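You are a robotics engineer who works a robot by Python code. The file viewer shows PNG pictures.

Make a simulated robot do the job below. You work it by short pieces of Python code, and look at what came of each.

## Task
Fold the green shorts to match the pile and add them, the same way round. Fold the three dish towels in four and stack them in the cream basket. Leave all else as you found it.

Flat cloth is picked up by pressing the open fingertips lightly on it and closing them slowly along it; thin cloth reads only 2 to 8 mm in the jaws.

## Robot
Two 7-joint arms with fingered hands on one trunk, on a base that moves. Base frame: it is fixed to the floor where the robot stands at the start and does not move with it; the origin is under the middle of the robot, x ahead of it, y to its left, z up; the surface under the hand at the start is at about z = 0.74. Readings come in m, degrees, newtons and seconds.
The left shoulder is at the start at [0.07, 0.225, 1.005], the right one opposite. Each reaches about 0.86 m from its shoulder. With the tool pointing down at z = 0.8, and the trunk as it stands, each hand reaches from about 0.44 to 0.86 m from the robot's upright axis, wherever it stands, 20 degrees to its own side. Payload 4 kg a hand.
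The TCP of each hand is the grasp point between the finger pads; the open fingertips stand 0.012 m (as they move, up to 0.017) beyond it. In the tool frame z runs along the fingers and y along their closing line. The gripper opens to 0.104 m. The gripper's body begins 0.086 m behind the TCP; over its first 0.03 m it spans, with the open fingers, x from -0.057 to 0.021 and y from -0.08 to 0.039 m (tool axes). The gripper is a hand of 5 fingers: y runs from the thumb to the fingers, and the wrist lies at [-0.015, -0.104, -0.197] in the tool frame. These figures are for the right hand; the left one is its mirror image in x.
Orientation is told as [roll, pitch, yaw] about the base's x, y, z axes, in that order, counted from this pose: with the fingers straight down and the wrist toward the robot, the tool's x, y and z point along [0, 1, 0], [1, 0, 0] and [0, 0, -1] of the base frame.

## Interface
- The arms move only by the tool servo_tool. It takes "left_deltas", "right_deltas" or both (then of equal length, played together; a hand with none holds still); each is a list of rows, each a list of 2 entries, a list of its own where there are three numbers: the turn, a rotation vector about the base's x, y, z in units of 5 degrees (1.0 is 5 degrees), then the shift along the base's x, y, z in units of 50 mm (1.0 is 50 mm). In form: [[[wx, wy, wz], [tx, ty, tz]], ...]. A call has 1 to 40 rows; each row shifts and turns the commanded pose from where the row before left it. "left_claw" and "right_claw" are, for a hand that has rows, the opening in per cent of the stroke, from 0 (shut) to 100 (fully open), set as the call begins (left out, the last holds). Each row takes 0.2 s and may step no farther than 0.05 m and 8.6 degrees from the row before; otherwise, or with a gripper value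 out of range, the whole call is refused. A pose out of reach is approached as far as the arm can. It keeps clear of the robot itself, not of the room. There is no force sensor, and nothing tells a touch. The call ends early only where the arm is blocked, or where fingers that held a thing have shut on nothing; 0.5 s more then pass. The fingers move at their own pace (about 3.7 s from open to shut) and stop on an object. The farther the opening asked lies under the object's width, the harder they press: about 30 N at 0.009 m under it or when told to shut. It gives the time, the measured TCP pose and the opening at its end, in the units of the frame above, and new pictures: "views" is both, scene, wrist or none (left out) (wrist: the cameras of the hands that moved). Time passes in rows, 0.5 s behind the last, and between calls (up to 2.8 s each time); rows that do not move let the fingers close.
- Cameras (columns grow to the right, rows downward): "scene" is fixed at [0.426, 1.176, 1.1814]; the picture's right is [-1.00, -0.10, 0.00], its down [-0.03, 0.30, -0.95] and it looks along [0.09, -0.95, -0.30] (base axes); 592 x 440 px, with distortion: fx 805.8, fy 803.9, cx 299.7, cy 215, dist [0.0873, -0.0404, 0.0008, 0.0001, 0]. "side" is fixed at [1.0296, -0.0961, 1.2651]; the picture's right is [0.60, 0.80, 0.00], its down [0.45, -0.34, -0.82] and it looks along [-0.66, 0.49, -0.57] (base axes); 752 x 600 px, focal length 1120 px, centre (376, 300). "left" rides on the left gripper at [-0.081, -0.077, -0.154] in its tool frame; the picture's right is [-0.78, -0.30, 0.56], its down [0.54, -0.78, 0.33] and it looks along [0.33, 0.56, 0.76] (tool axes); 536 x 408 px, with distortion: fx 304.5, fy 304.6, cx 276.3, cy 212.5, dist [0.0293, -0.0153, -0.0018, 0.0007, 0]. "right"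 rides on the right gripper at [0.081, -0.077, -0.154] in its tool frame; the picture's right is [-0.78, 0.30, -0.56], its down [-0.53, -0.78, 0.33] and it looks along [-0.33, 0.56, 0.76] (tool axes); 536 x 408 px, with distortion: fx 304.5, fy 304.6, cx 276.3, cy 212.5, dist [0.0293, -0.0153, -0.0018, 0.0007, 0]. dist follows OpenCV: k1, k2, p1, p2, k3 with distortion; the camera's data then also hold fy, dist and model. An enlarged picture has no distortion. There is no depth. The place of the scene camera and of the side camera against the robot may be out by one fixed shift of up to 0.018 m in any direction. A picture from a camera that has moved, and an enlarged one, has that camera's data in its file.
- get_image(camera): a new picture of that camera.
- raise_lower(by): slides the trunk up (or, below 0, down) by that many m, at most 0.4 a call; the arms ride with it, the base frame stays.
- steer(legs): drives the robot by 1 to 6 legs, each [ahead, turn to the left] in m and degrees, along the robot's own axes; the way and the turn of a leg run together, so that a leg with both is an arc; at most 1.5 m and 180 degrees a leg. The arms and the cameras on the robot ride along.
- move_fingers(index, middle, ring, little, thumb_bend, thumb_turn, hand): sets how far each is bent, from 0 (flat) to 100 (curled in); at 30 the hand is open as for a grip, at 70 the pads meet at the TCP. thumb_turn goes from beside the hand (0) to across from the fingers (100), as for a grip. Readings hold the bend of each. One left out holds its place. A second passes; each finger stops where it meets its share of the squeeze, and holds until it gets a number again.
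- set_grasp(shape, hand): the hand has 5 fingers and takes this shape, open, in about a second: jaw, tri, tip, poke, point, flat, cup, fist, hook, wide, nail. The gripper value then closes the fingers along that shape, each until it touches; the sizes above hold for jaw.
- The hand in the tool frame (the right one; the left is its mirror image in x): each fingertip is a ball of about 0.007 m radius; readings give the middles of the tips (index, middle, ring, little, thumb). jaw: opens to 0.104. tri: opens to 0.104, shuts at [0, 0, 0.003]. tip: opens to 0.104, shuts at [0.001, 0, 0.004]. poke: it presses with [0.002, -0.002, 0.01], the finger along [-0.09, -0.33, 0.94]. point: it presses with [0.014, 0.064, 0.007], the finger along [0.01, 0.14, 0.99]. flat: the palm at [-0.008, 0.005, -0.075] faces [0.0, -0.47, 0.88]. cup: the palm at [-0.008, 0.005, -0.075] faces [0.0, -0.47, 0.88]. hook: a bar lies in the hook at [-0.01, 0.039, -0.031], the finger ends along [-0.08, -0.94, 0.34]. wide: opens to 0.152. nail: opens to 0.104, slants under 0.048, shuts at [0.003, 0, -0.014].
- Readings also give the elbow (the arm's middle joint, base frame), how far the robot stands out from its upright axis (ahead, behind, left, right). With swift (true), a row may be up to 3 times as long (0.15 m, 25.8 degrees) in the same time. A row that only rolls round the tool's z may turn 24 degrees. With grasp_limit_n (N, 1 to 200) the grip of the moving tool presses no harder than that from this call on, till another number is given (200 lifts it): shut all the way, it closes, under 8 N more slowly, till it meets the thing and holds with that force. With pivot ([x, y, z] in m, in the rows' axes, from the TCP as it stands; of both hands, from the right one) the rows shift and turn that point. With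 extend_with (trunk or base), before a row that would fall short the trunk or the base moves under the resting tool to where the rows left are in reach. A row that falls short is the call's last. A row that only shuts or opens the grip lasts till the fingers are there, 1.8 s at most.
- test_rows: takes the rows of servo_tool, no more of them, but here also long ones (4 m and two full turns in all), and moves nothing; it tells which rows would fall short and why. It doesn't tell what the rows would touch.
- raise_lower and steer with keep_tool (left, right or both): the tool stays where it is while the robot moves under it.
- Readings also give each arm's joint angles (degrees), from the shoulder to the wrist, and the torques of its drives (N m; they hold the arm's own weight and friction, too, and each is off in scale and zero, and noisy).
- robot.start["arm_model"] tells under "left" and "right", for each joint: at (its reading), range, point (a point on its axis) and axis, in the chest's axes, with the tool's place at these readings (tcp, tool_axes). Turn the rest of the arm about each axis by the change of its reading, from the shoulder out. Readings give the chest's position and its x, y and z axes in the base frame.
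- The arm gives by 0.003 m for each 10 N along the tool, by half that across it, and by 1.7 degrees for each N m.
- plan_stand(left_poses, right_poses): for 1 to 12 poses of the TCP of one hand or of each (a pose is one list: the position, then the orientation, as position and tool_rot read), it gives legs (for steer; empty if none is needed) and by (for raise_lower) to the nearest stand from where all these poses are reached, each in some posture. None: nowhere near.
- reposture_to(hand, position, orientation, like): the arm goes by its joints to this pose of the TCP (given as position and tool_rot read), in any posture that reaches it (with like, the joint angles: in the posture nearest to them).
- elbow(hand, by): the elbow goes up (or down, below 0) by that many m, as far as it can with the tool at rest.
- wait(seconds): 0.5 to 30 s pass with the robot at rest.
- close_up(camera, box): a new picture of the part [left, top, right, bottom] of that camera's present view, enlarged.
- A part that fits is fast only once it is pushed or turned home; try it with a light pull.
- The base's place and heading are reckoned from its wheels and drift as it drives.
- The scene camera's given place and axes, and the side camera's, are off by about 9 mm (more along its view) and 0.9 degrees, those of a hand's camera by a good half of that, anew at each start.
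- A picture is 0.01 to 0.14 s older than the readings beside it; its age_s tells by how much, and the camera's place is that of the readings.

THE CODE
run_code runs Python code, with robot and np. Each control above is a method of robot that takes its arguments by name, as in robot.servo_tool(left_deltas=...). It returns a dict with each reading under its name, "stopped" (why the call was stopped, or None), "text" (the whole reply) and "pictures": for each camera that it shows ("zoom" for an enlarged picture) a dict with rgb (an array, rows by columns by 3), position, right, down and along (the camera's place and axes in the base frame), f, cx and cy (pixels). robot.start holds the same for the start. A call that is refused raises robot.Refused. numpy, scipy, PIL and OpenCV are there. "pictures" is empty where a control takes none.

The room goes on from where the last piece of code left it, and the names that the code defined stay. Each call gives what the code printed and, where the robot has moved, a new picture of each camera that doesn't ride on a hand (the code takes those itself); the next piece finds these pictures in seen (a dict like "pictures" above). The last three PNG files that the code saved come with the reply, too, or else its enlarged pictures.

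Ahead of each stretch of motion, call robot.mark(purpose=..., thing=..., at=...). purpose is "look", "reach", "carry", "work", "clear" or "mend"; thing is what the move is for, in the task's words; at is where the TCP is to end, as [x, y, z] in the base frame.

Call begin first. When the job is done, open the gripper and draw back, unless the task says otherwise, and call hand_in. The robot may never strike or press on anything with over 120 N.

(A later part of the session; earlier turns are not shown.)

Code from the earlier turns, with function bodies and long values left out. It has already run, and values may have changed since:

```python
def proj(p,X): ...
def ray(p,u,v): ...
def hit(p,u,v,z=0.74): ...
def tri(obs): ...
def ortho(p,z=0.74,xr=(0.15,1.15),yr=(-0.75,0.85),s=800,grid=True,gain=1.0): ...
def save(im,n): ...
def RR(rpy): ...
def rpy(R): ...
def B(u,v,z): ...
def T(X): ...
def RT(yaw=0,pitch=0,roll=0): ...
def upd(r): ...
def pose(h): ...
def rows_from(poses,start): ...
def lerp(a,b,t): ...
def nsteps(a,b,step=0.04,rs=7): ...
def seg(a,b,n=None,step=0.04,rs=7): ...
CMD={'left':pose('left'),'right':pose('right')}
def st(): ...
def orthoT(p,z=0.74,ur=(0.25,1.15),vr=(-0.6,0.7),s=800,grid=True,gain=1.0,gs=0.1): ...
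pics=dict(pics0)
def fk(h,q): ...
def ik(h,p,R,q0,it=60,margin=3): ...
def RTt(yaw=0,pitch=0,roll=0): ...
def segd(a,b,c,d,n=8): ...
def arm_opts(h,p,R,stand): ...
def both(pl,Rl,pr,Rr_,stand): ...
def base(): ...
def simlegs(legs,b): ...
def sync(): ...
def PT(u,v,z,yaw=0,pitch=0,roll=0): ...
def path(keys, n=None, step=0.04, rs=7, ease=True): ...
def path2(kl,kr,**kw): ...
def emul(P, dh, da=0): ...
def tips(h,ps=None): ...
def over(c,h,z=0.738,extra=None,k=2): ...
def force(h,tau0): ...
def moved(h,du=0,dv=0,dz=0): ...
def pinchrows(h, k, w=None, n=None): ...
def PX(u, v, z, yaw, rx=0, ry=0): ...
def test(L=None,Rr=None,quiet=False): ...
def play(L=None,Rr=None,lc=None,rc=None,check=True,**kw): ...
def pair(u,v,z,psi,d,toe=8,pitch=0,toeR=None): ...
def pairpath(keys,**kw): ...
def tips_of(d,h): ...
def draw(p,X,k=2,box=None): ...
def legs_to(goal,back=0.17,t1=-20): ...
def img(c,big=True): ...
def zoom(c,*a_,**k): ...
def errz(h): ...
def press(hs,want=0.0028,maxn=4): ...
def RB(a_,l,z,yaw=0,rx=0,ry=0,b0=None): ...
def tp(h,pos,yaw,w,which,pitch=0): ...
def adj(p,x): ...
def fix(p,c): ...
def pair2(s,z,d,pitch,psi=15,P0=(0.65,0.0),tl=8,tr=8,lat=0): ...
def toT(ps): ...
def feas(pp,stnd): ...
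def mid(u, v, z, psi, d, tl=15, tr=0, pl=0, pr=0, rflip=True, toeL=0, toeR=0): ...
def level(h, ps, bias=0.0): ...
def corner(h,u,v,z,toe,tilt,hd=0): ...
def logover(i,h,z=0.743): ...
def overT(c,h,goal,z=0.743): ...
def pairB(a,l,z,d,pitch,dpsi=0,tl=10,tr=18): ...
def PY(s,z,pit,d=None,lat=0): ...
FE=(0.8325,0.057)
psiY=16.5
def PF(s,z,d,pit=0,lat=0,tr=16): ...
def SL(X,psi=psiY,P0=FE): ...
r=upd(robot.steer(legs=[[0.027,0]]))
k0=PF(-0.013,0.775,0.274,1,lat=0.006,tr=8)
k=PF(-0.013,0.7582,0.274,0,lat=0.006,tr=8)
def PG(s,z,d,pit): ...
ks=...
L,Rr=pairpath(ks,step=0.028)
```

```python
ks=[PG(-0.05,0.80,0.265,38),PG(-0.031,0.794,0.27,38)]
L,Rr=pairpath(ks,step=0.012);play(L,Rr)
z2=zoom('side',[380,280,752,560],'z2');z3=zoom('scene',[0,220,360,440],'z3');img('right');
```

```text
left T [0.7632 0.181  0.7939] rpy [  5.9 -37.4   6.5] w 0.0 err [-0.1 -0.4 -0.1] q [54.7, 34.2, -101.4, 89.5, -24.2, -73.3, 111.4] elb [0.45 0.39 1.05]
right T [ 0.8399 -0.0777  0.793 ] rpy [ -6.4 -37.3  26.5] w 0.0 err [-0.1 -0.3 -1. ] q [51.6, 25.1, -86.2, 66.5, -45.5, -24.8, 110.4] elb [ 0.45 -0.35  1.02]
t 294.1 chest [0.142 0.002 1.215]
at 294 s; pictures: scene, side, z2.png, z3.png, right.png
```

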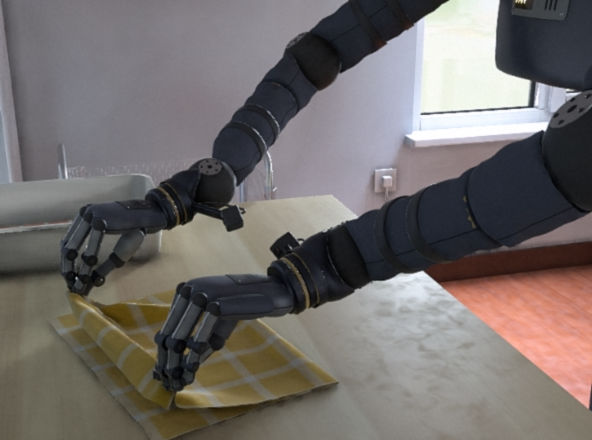

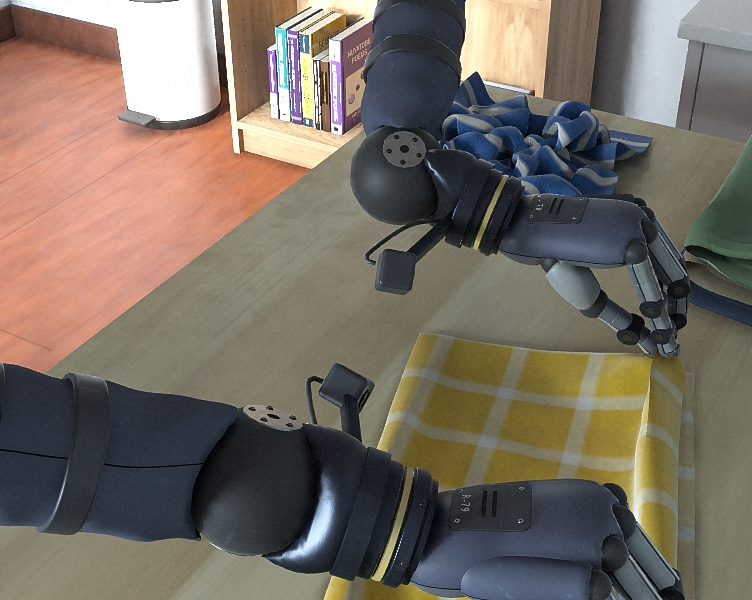

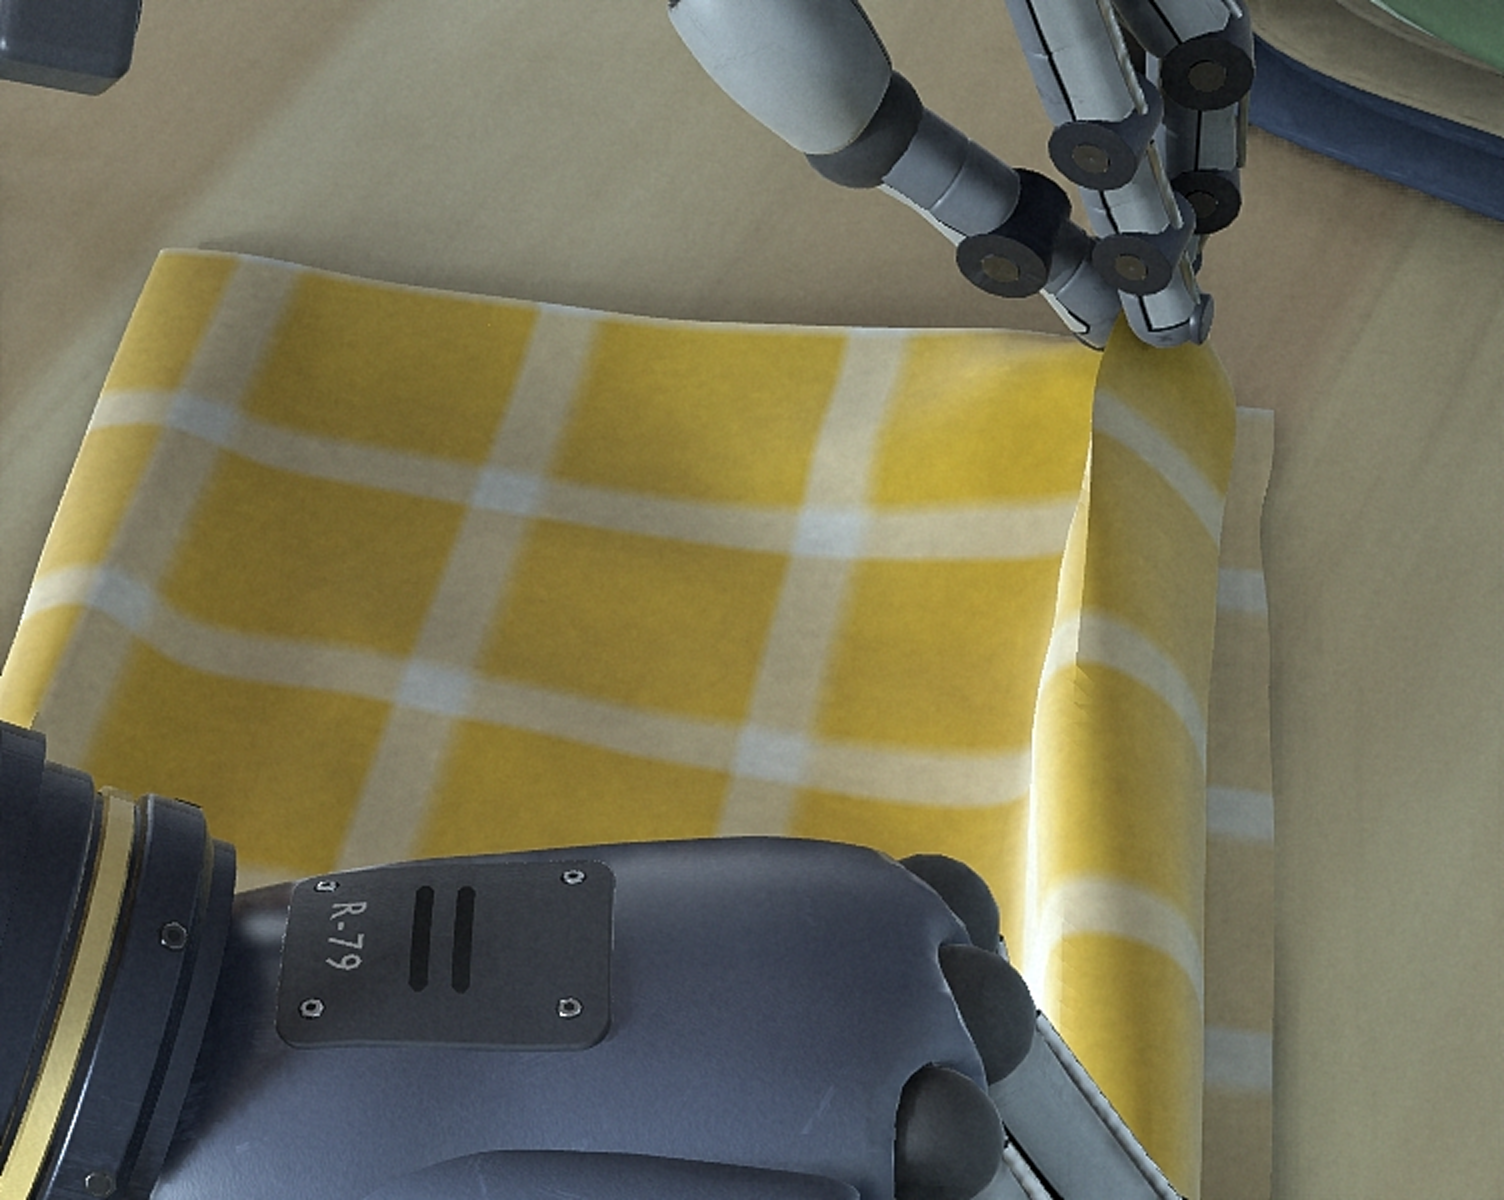

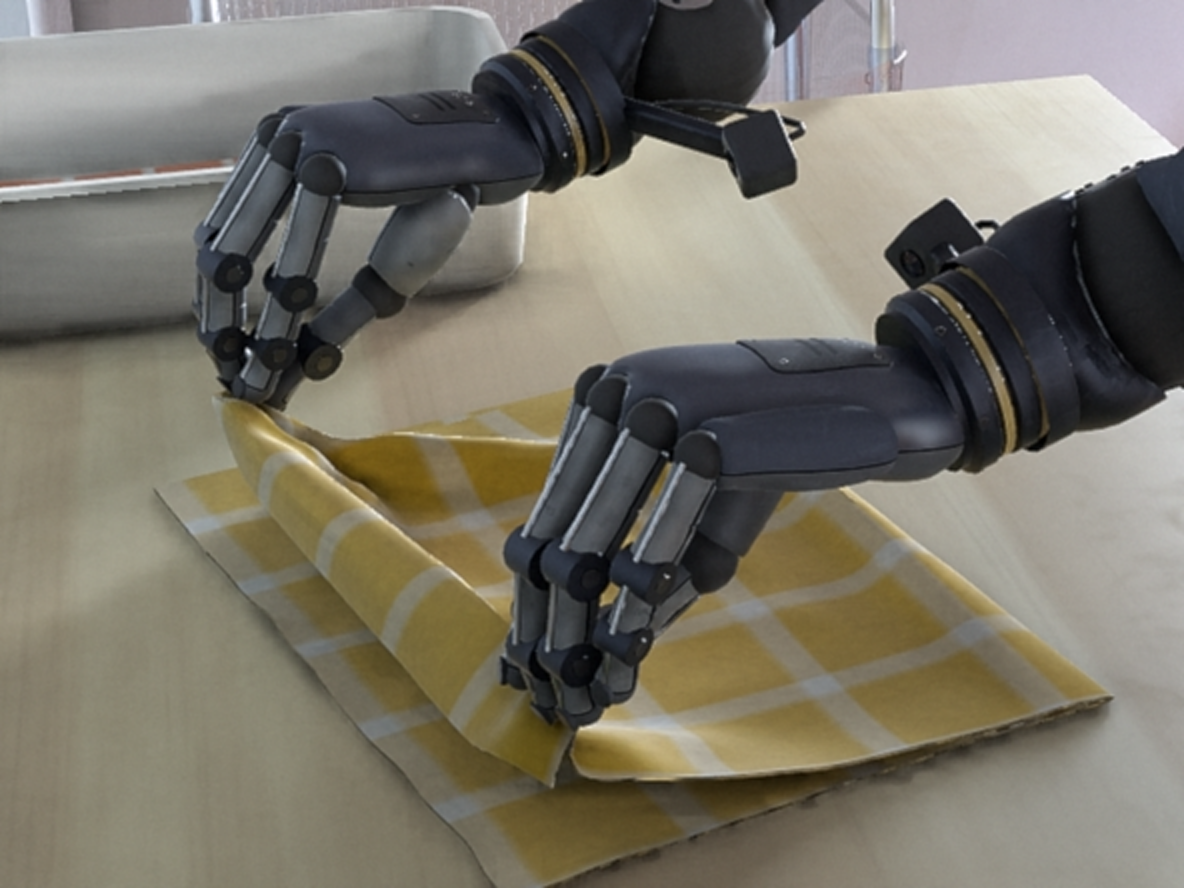

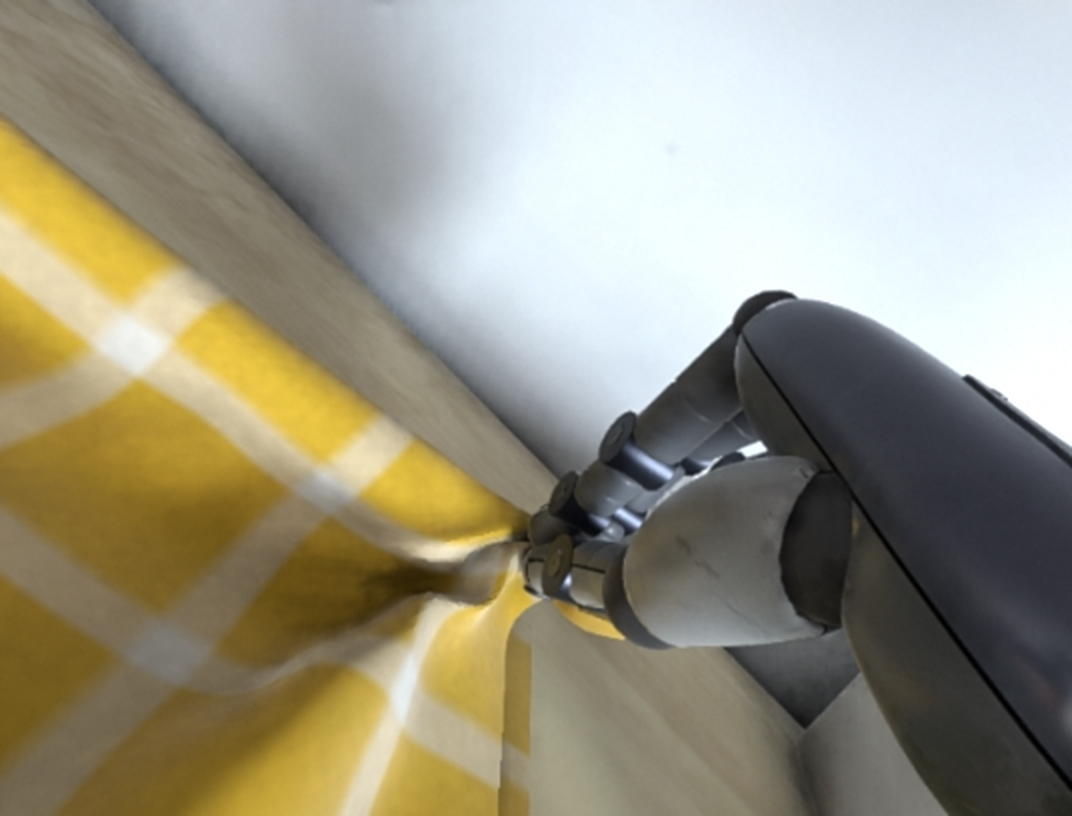

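```python
ks=[PG(-0.030,0.78,0.269,38),PG(-0.033,0.769,0.268,36)]
L,Rr=pairpath(ks,step=0.009);play(L,Rr)
z2=zoom('side',[380,280,752,560],'z1')
k=PG(-0.033,0.772,0.268,33)
play(seg(CMD['left'],k[0],n=5),seg(CMD['right'],k[1],n=5),lc=24,rc=24)
L,Rr=pairpath([PG(-0.05,0.785,0.268,28),PG(-0.06,0.805,0.268,18)],step=0.015);play(L,Rr)
z2=zoom('side',[380,280,752,560],'z2');z3=zoom('scene',[0,220,360,440],'z3');
```

```text
left T [0.7615 0.1798 0.7687] rpy [  5.8 -35.4   6.6] w 0.0 err [-0.2 -0.2 -0.3] q [52.9, 32.6, -101.2, 85.7, -23.9, -71.1, 112.3] elb [0.44 0.38 1.04]
right T [ 0.838  -0.077   0.7693] rpy [ -5.8 -35.6  26.1] w 0.0 err [0.3 0.1 0.3] q [50.6, 23.1, -86.5, 62.3, -47.7, -23.2, 113.2] elb [ 0.45 -0.34  1.02]
t 295.4 chest [0.142 0.002 1.214]
left T [0.7608 0.1795 0.7715] rpy [  5.1 -32.6   7. ] w 0.0259 err [-0.9 -0.4 -0.5] q [53.8, 33.5, -100.4, 87.3, -20.2, -69.6, 110.2] elb [0.44 0.39 1.04]
right T [ 0.8377 -0.0773  0.7716] rpy [ -5.  -32.6  25.8] w 0.0254 err [-0.1 -0.3 -0.4] q [53.8, 23.7, -90.2, 63.6, -37.3, -23.0, 107.4] elb [ 0.46 -0.34  1.03]
t 296.8 chest [0.142 0.002 1.214]
left T [0.7351 0.1719 0.805 ] rpy [  2.5 -17.9   8. ] w 0.0259 err [-0.7 -0.4  0. ] q [60.4, 38.7, -97.2, 98.8, 2.4, -68.9, 98.0] elb [0.45 0.41 1.08]
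right T [ 0.8115 -0.0845  0.8042] rpy [ -2.8 -18.   24.8] w 0.0254 err [-0.4  0.2 -0.8] q [74.0, 26.5, -111.9, 75.9, 8.2, -26.9, 87.9] elb [ 0.5  -0.36  1.12]
t 298.1 chest [0.141 0.002 1.214]
at 298 s; pictures: scene, side, z1.png, z2.png, z3.png
```

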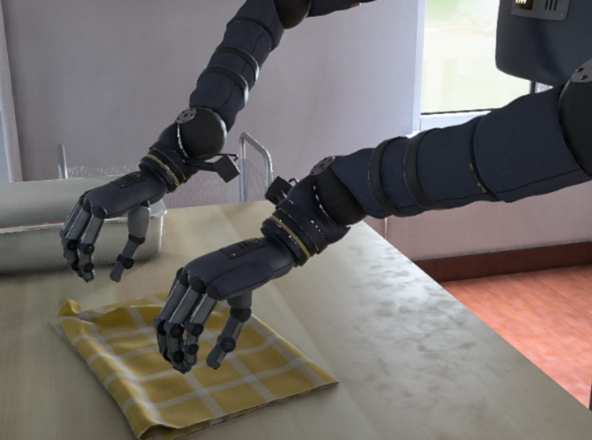

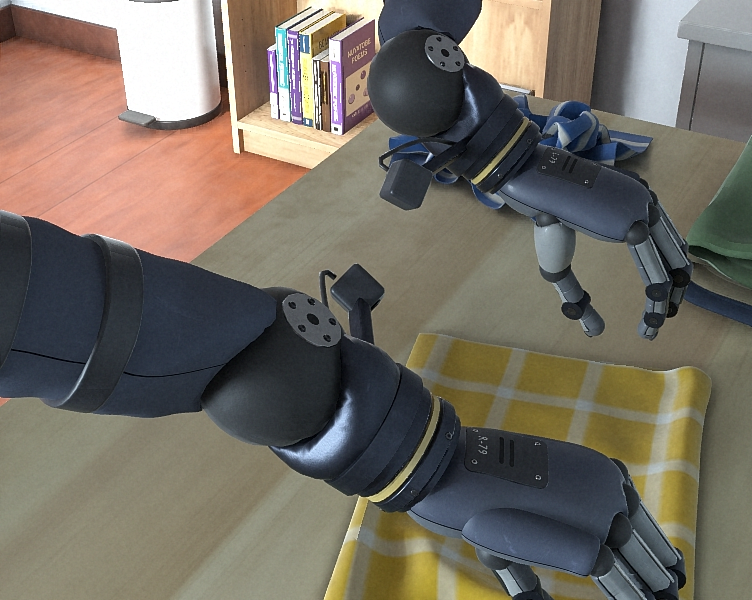

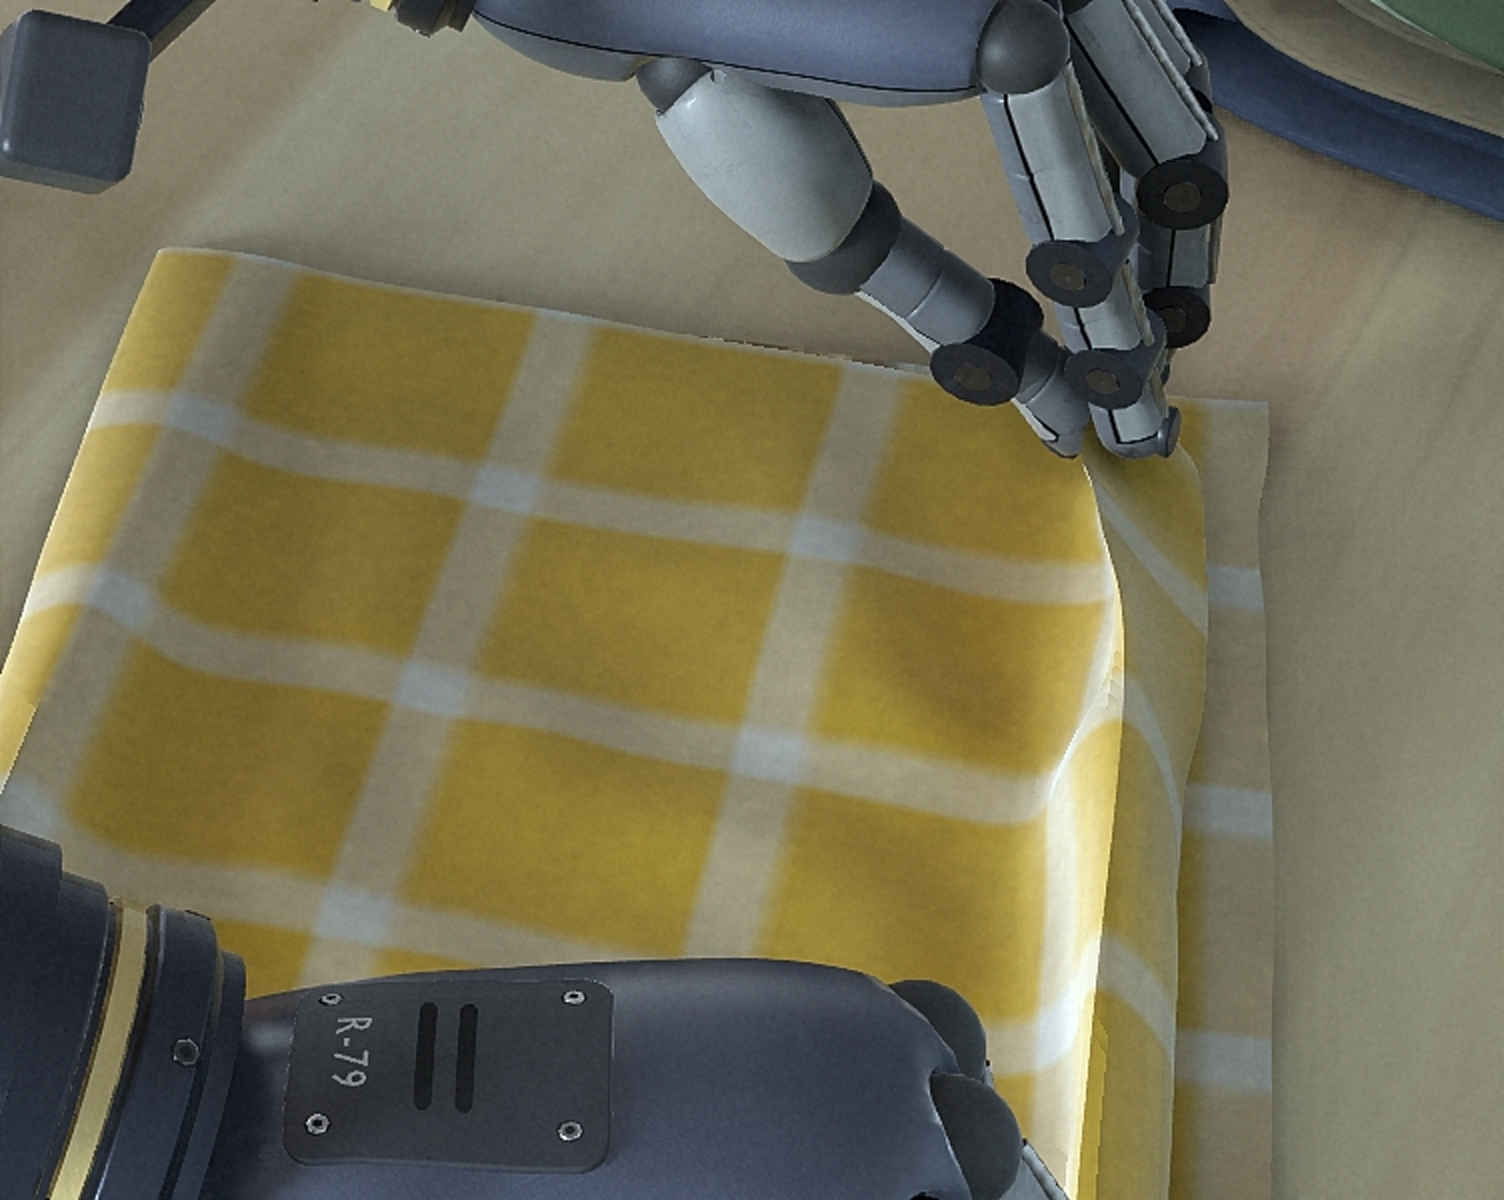

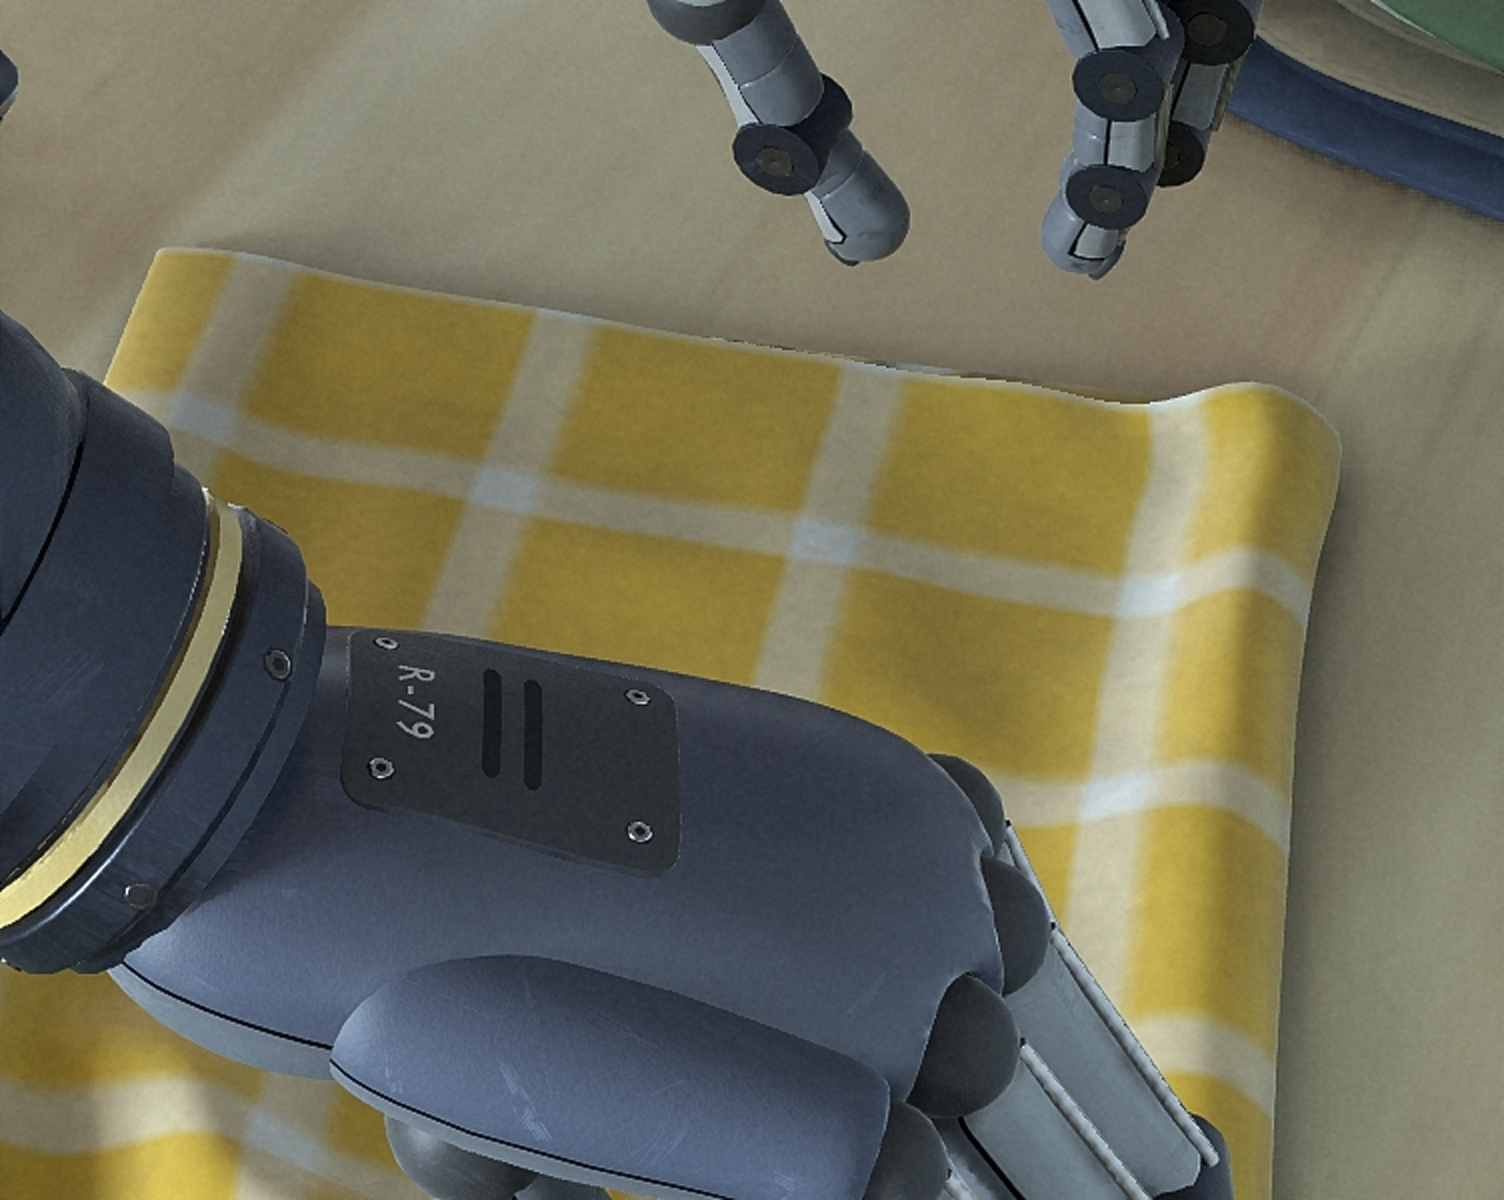

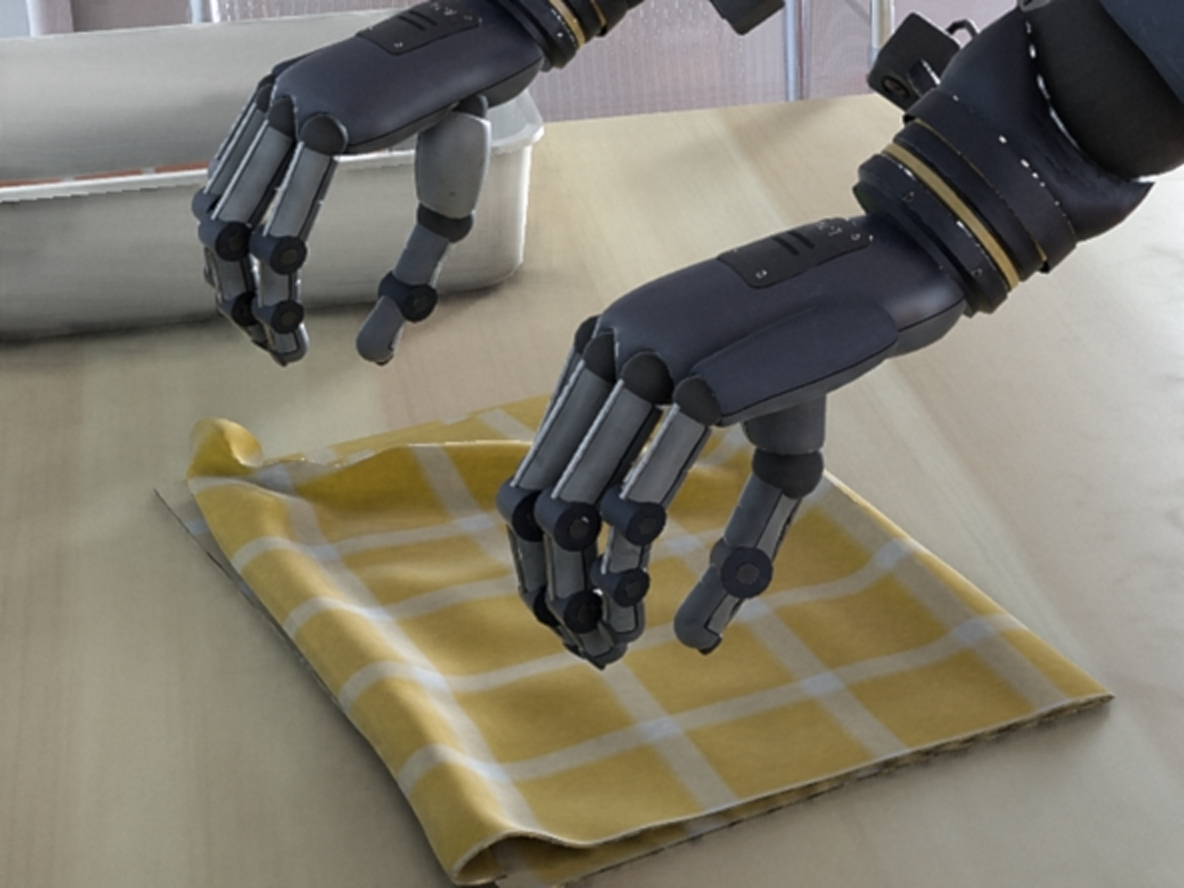

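```python
img('right');zoom('scene',[35,275,165,365],'z3')
img('left',big=False);img('side',big=False);img('scene',big=False)
ims=[orthoT(pics[c],0.745,(0.52,0.95),(-0.22,0.28),1300) for c in('side','scene','left','right')]
save(np.vstack([np.hstack(ims[:2]),np.hstack(ims[2:])]),'oy')
```

```text
at 298 s; pictures: right.png, z3.png, oy.png
```

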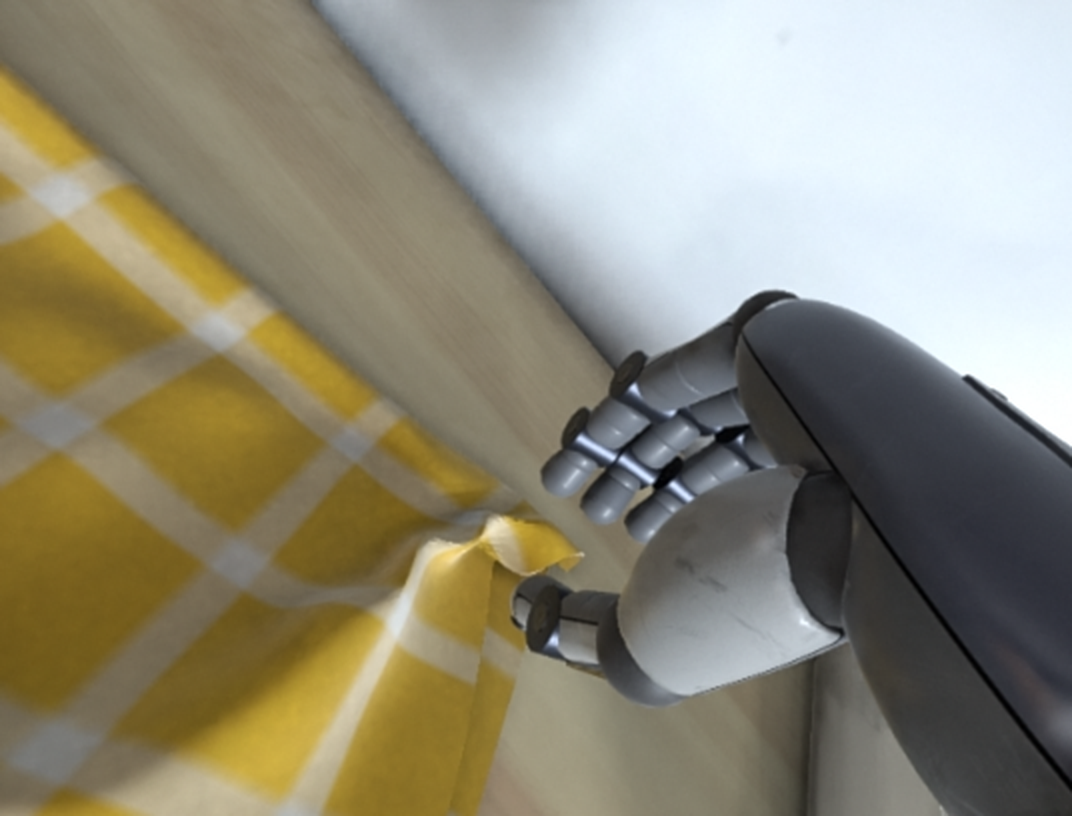

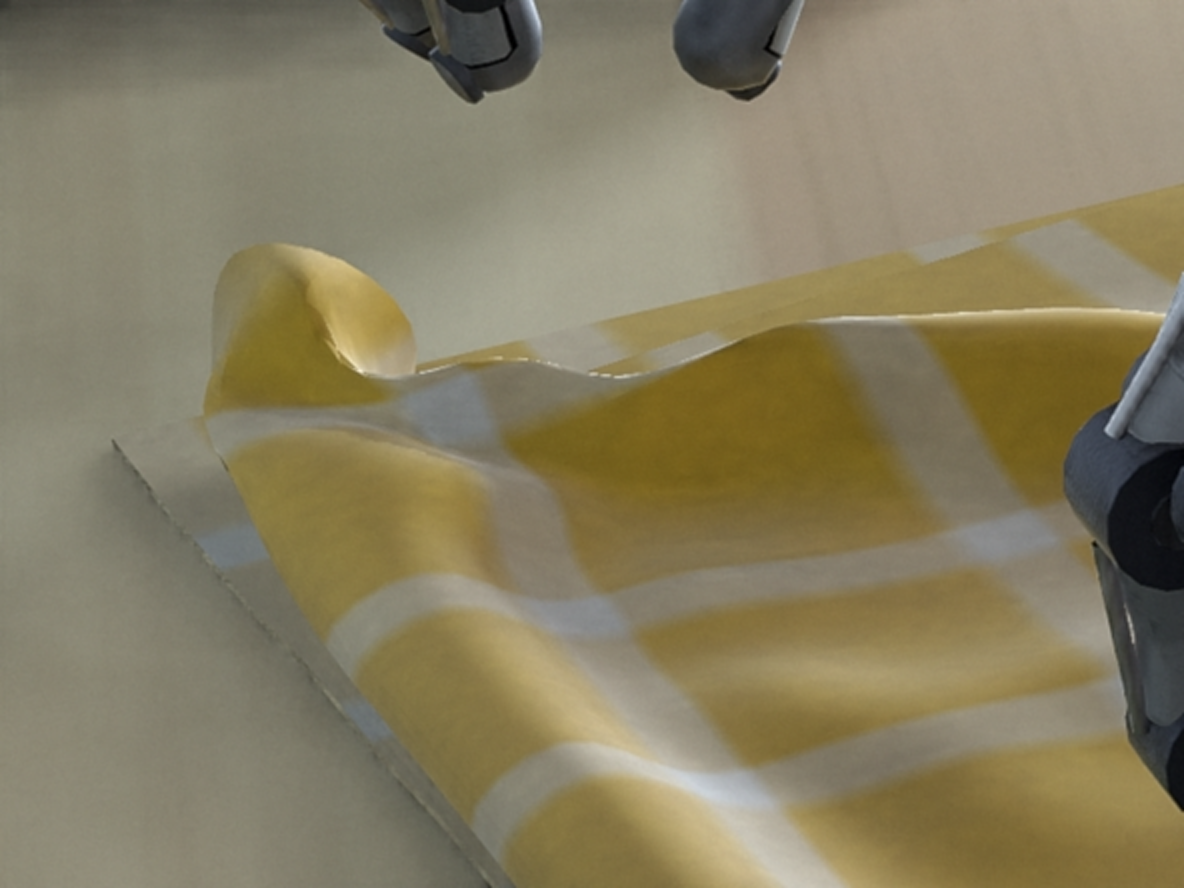

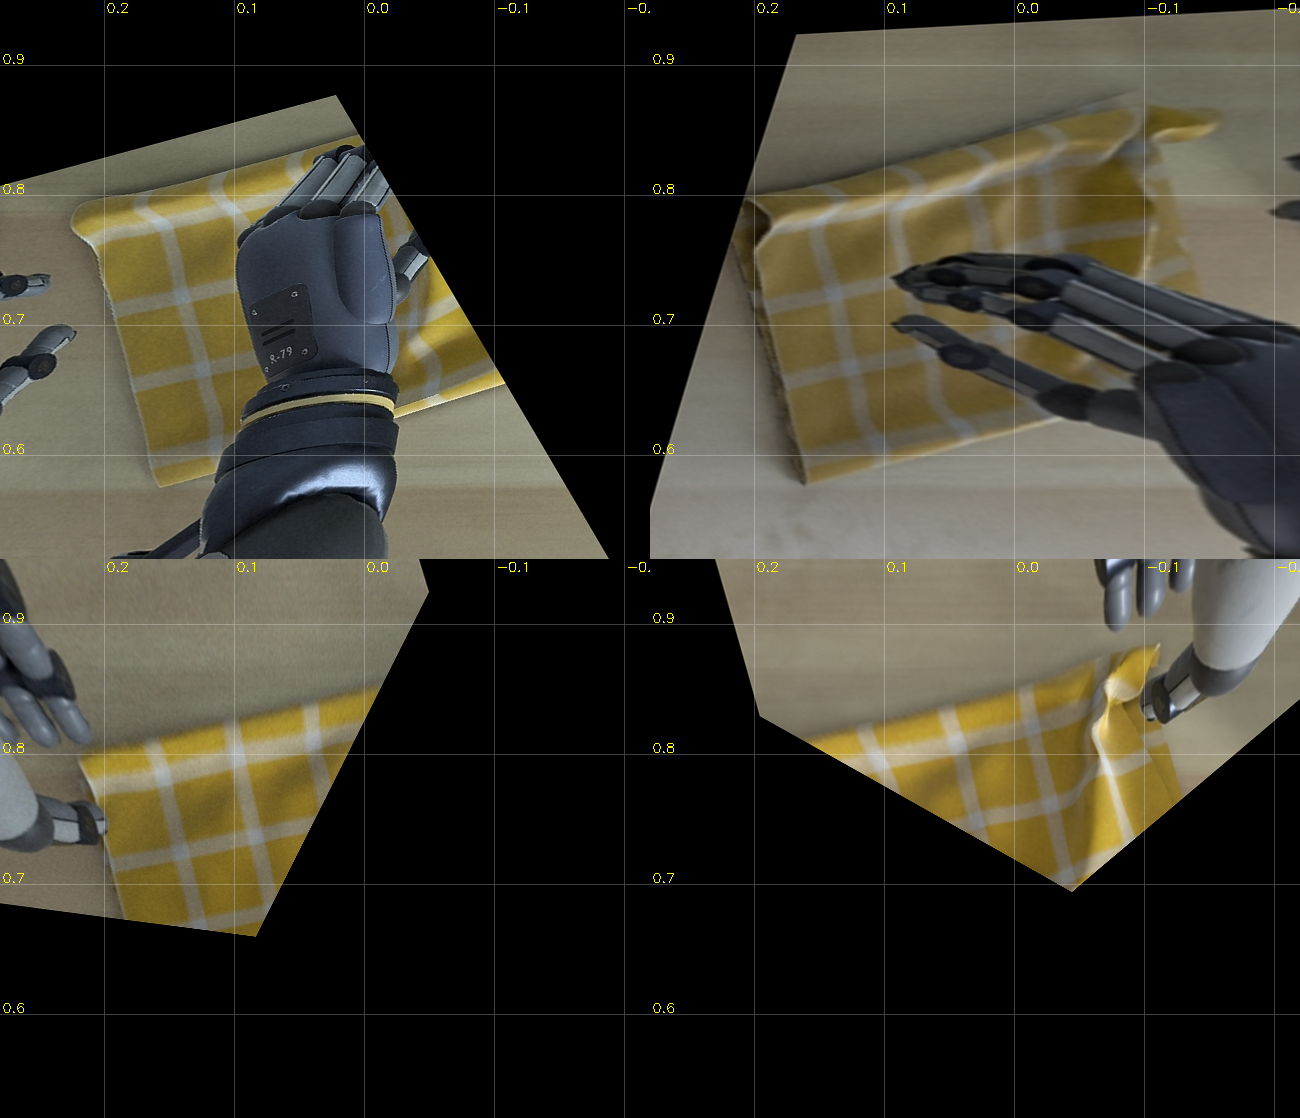

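```python
def MID(s,z,d,tl=10,tr=10,lat=0.0,toeR=-4):
    c_,s_=np.cos(np.radians(psiY)),np.sin(np.radians(psiY))
    return mid(FE[0]+s*c_-lat*s_,FE[1]+s*s_+lat*c_,z,psiY,d,tl,tr,toeR=toeR)
hv=MID(-0.115,0.80,0.182);gd=MID(-0.115,0.752,0.182)
print(T(hv[0][0]),T(hv[1][0]))
for stn in [(0.1416,0.002,-0.8),(0.156,0,-10),(0.156,0,-18.7)]: print(stn,feas(gd,stn+(1.214,)))
ml=lerp(CMD['left'],hv[0],0.5);mr=lerp(CMD['right'],hv[1],0.55)
ml=(ml[0]+B(0,0.02,0.03),ml[1]);mr=(mr[0]+B(-0.02,-0.03,0.03),mr[1])
L,Rr=path2([CMD['left'],ml,hv[0],gd[0]],[CMD['right'],mr,hv[1],gd[1]]);print(len(L));test(L,Rr)
```

```text
[0.80948833 0.05018363 0.8       ] [ 0.63498313 -0.00150716  0.8       ]
(0.1416, 0.002, -0.8) 0.18199999999999997
(0.156, 0, -10) 0.18199999999999997
(0.156, 0, -18.7) 0.18199999999999997
15
every row is in reach
at 298 s; pictures: scene, side
```

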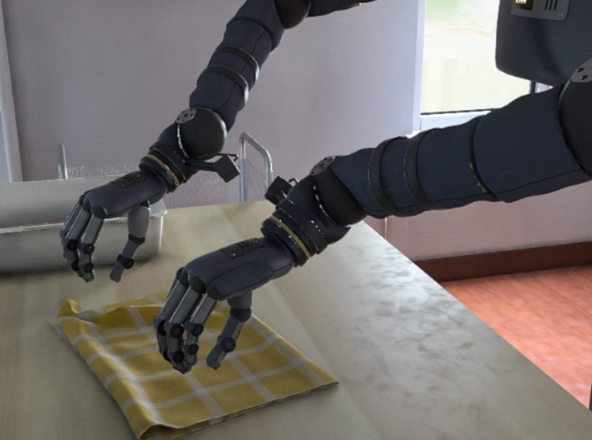

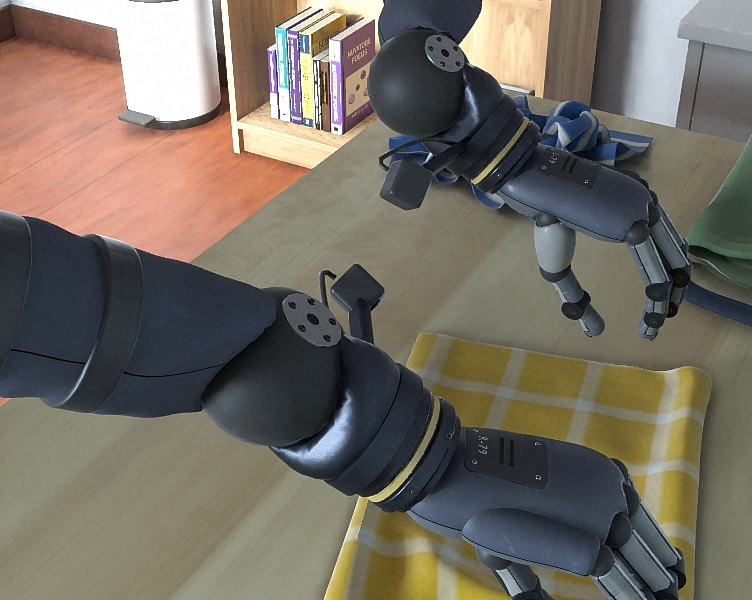

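```python
def hpts(h,ps):
    sg=-1 if h=='left' else 1
    P=np.array([[0,0,0],[-0.04,0.03,-0.05],[-0.015,0.0,-0.1],[-0.015,-0.06,-0.15],[-0.015,-0.104,-0.197],[0.081,-0.077,-0.154],[0.04,-0.07,-0.155]])*[sg,1,1]
    return ps[0]+P@ps[1].T
def clear(L,Rr): return [round(float(np.linalg.norm(hpts('left',a)[:,None]-hpts('right',b)[None],axis=2).min()),3) for a,b in zip(L,Rr)]
hv=MID(-0.115,0.79,0.182)
L,Rr=path2([CMD['left'],ml,hv[0]],[CMD['right'],mr,hv[1]]);print(clear(L,Rr))
robot.mark(purpose="reach",thing="yellow dish towel",at=[float(x) for x in gd[0][0]])
play(L,Rr,lc=40,rc=40)
img('left');img('right');img('side',big=False)
gl=level('left',gd[0]);gr=level('right',gd[1])
overT('left','left',gl,0.745);overT('right','right',gr,0.745)
ims=[orthoT(pics[c],0.745,(0.52,0.95),(-0.22,0.28),1300) for c in('side','left','right')]
save(np.hstack(ims),'oy')
```

```text
[0.139, 0.15, 0.163, 0.178, 0.194, 0.208, 0.199, 0.189, 0.171, 0.152, 0.134, 0.12, 0.11, 0.104]
left T [0.8084 0.0497 0.79  ] rpy [ 10.1   0.2 -73.6] w 0.0405 err [-1.1 -0.4  0. ] q [86.9, 7.7, -142.7, 50.4, -1.4, 23.4, 90.8] elb [0.54 0.25 1.18]
right T [ 0.6345 -0.0018  0.7897] rpy [ -9.8  -0.6 102.6] w 0.0402 err [-0.5 -0.3 -0.3] q [93.7, 12.2, -141.2, 84.7, -4.5, 16.3, 70.8] elb [ 0.53 -0.29  1.22]
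t 301.8 chest [1.410e-01 1.000e-03 1.213e+00]
at 302 s; pictures: scene, side, left_o.png, right_o.png, oy.png
```

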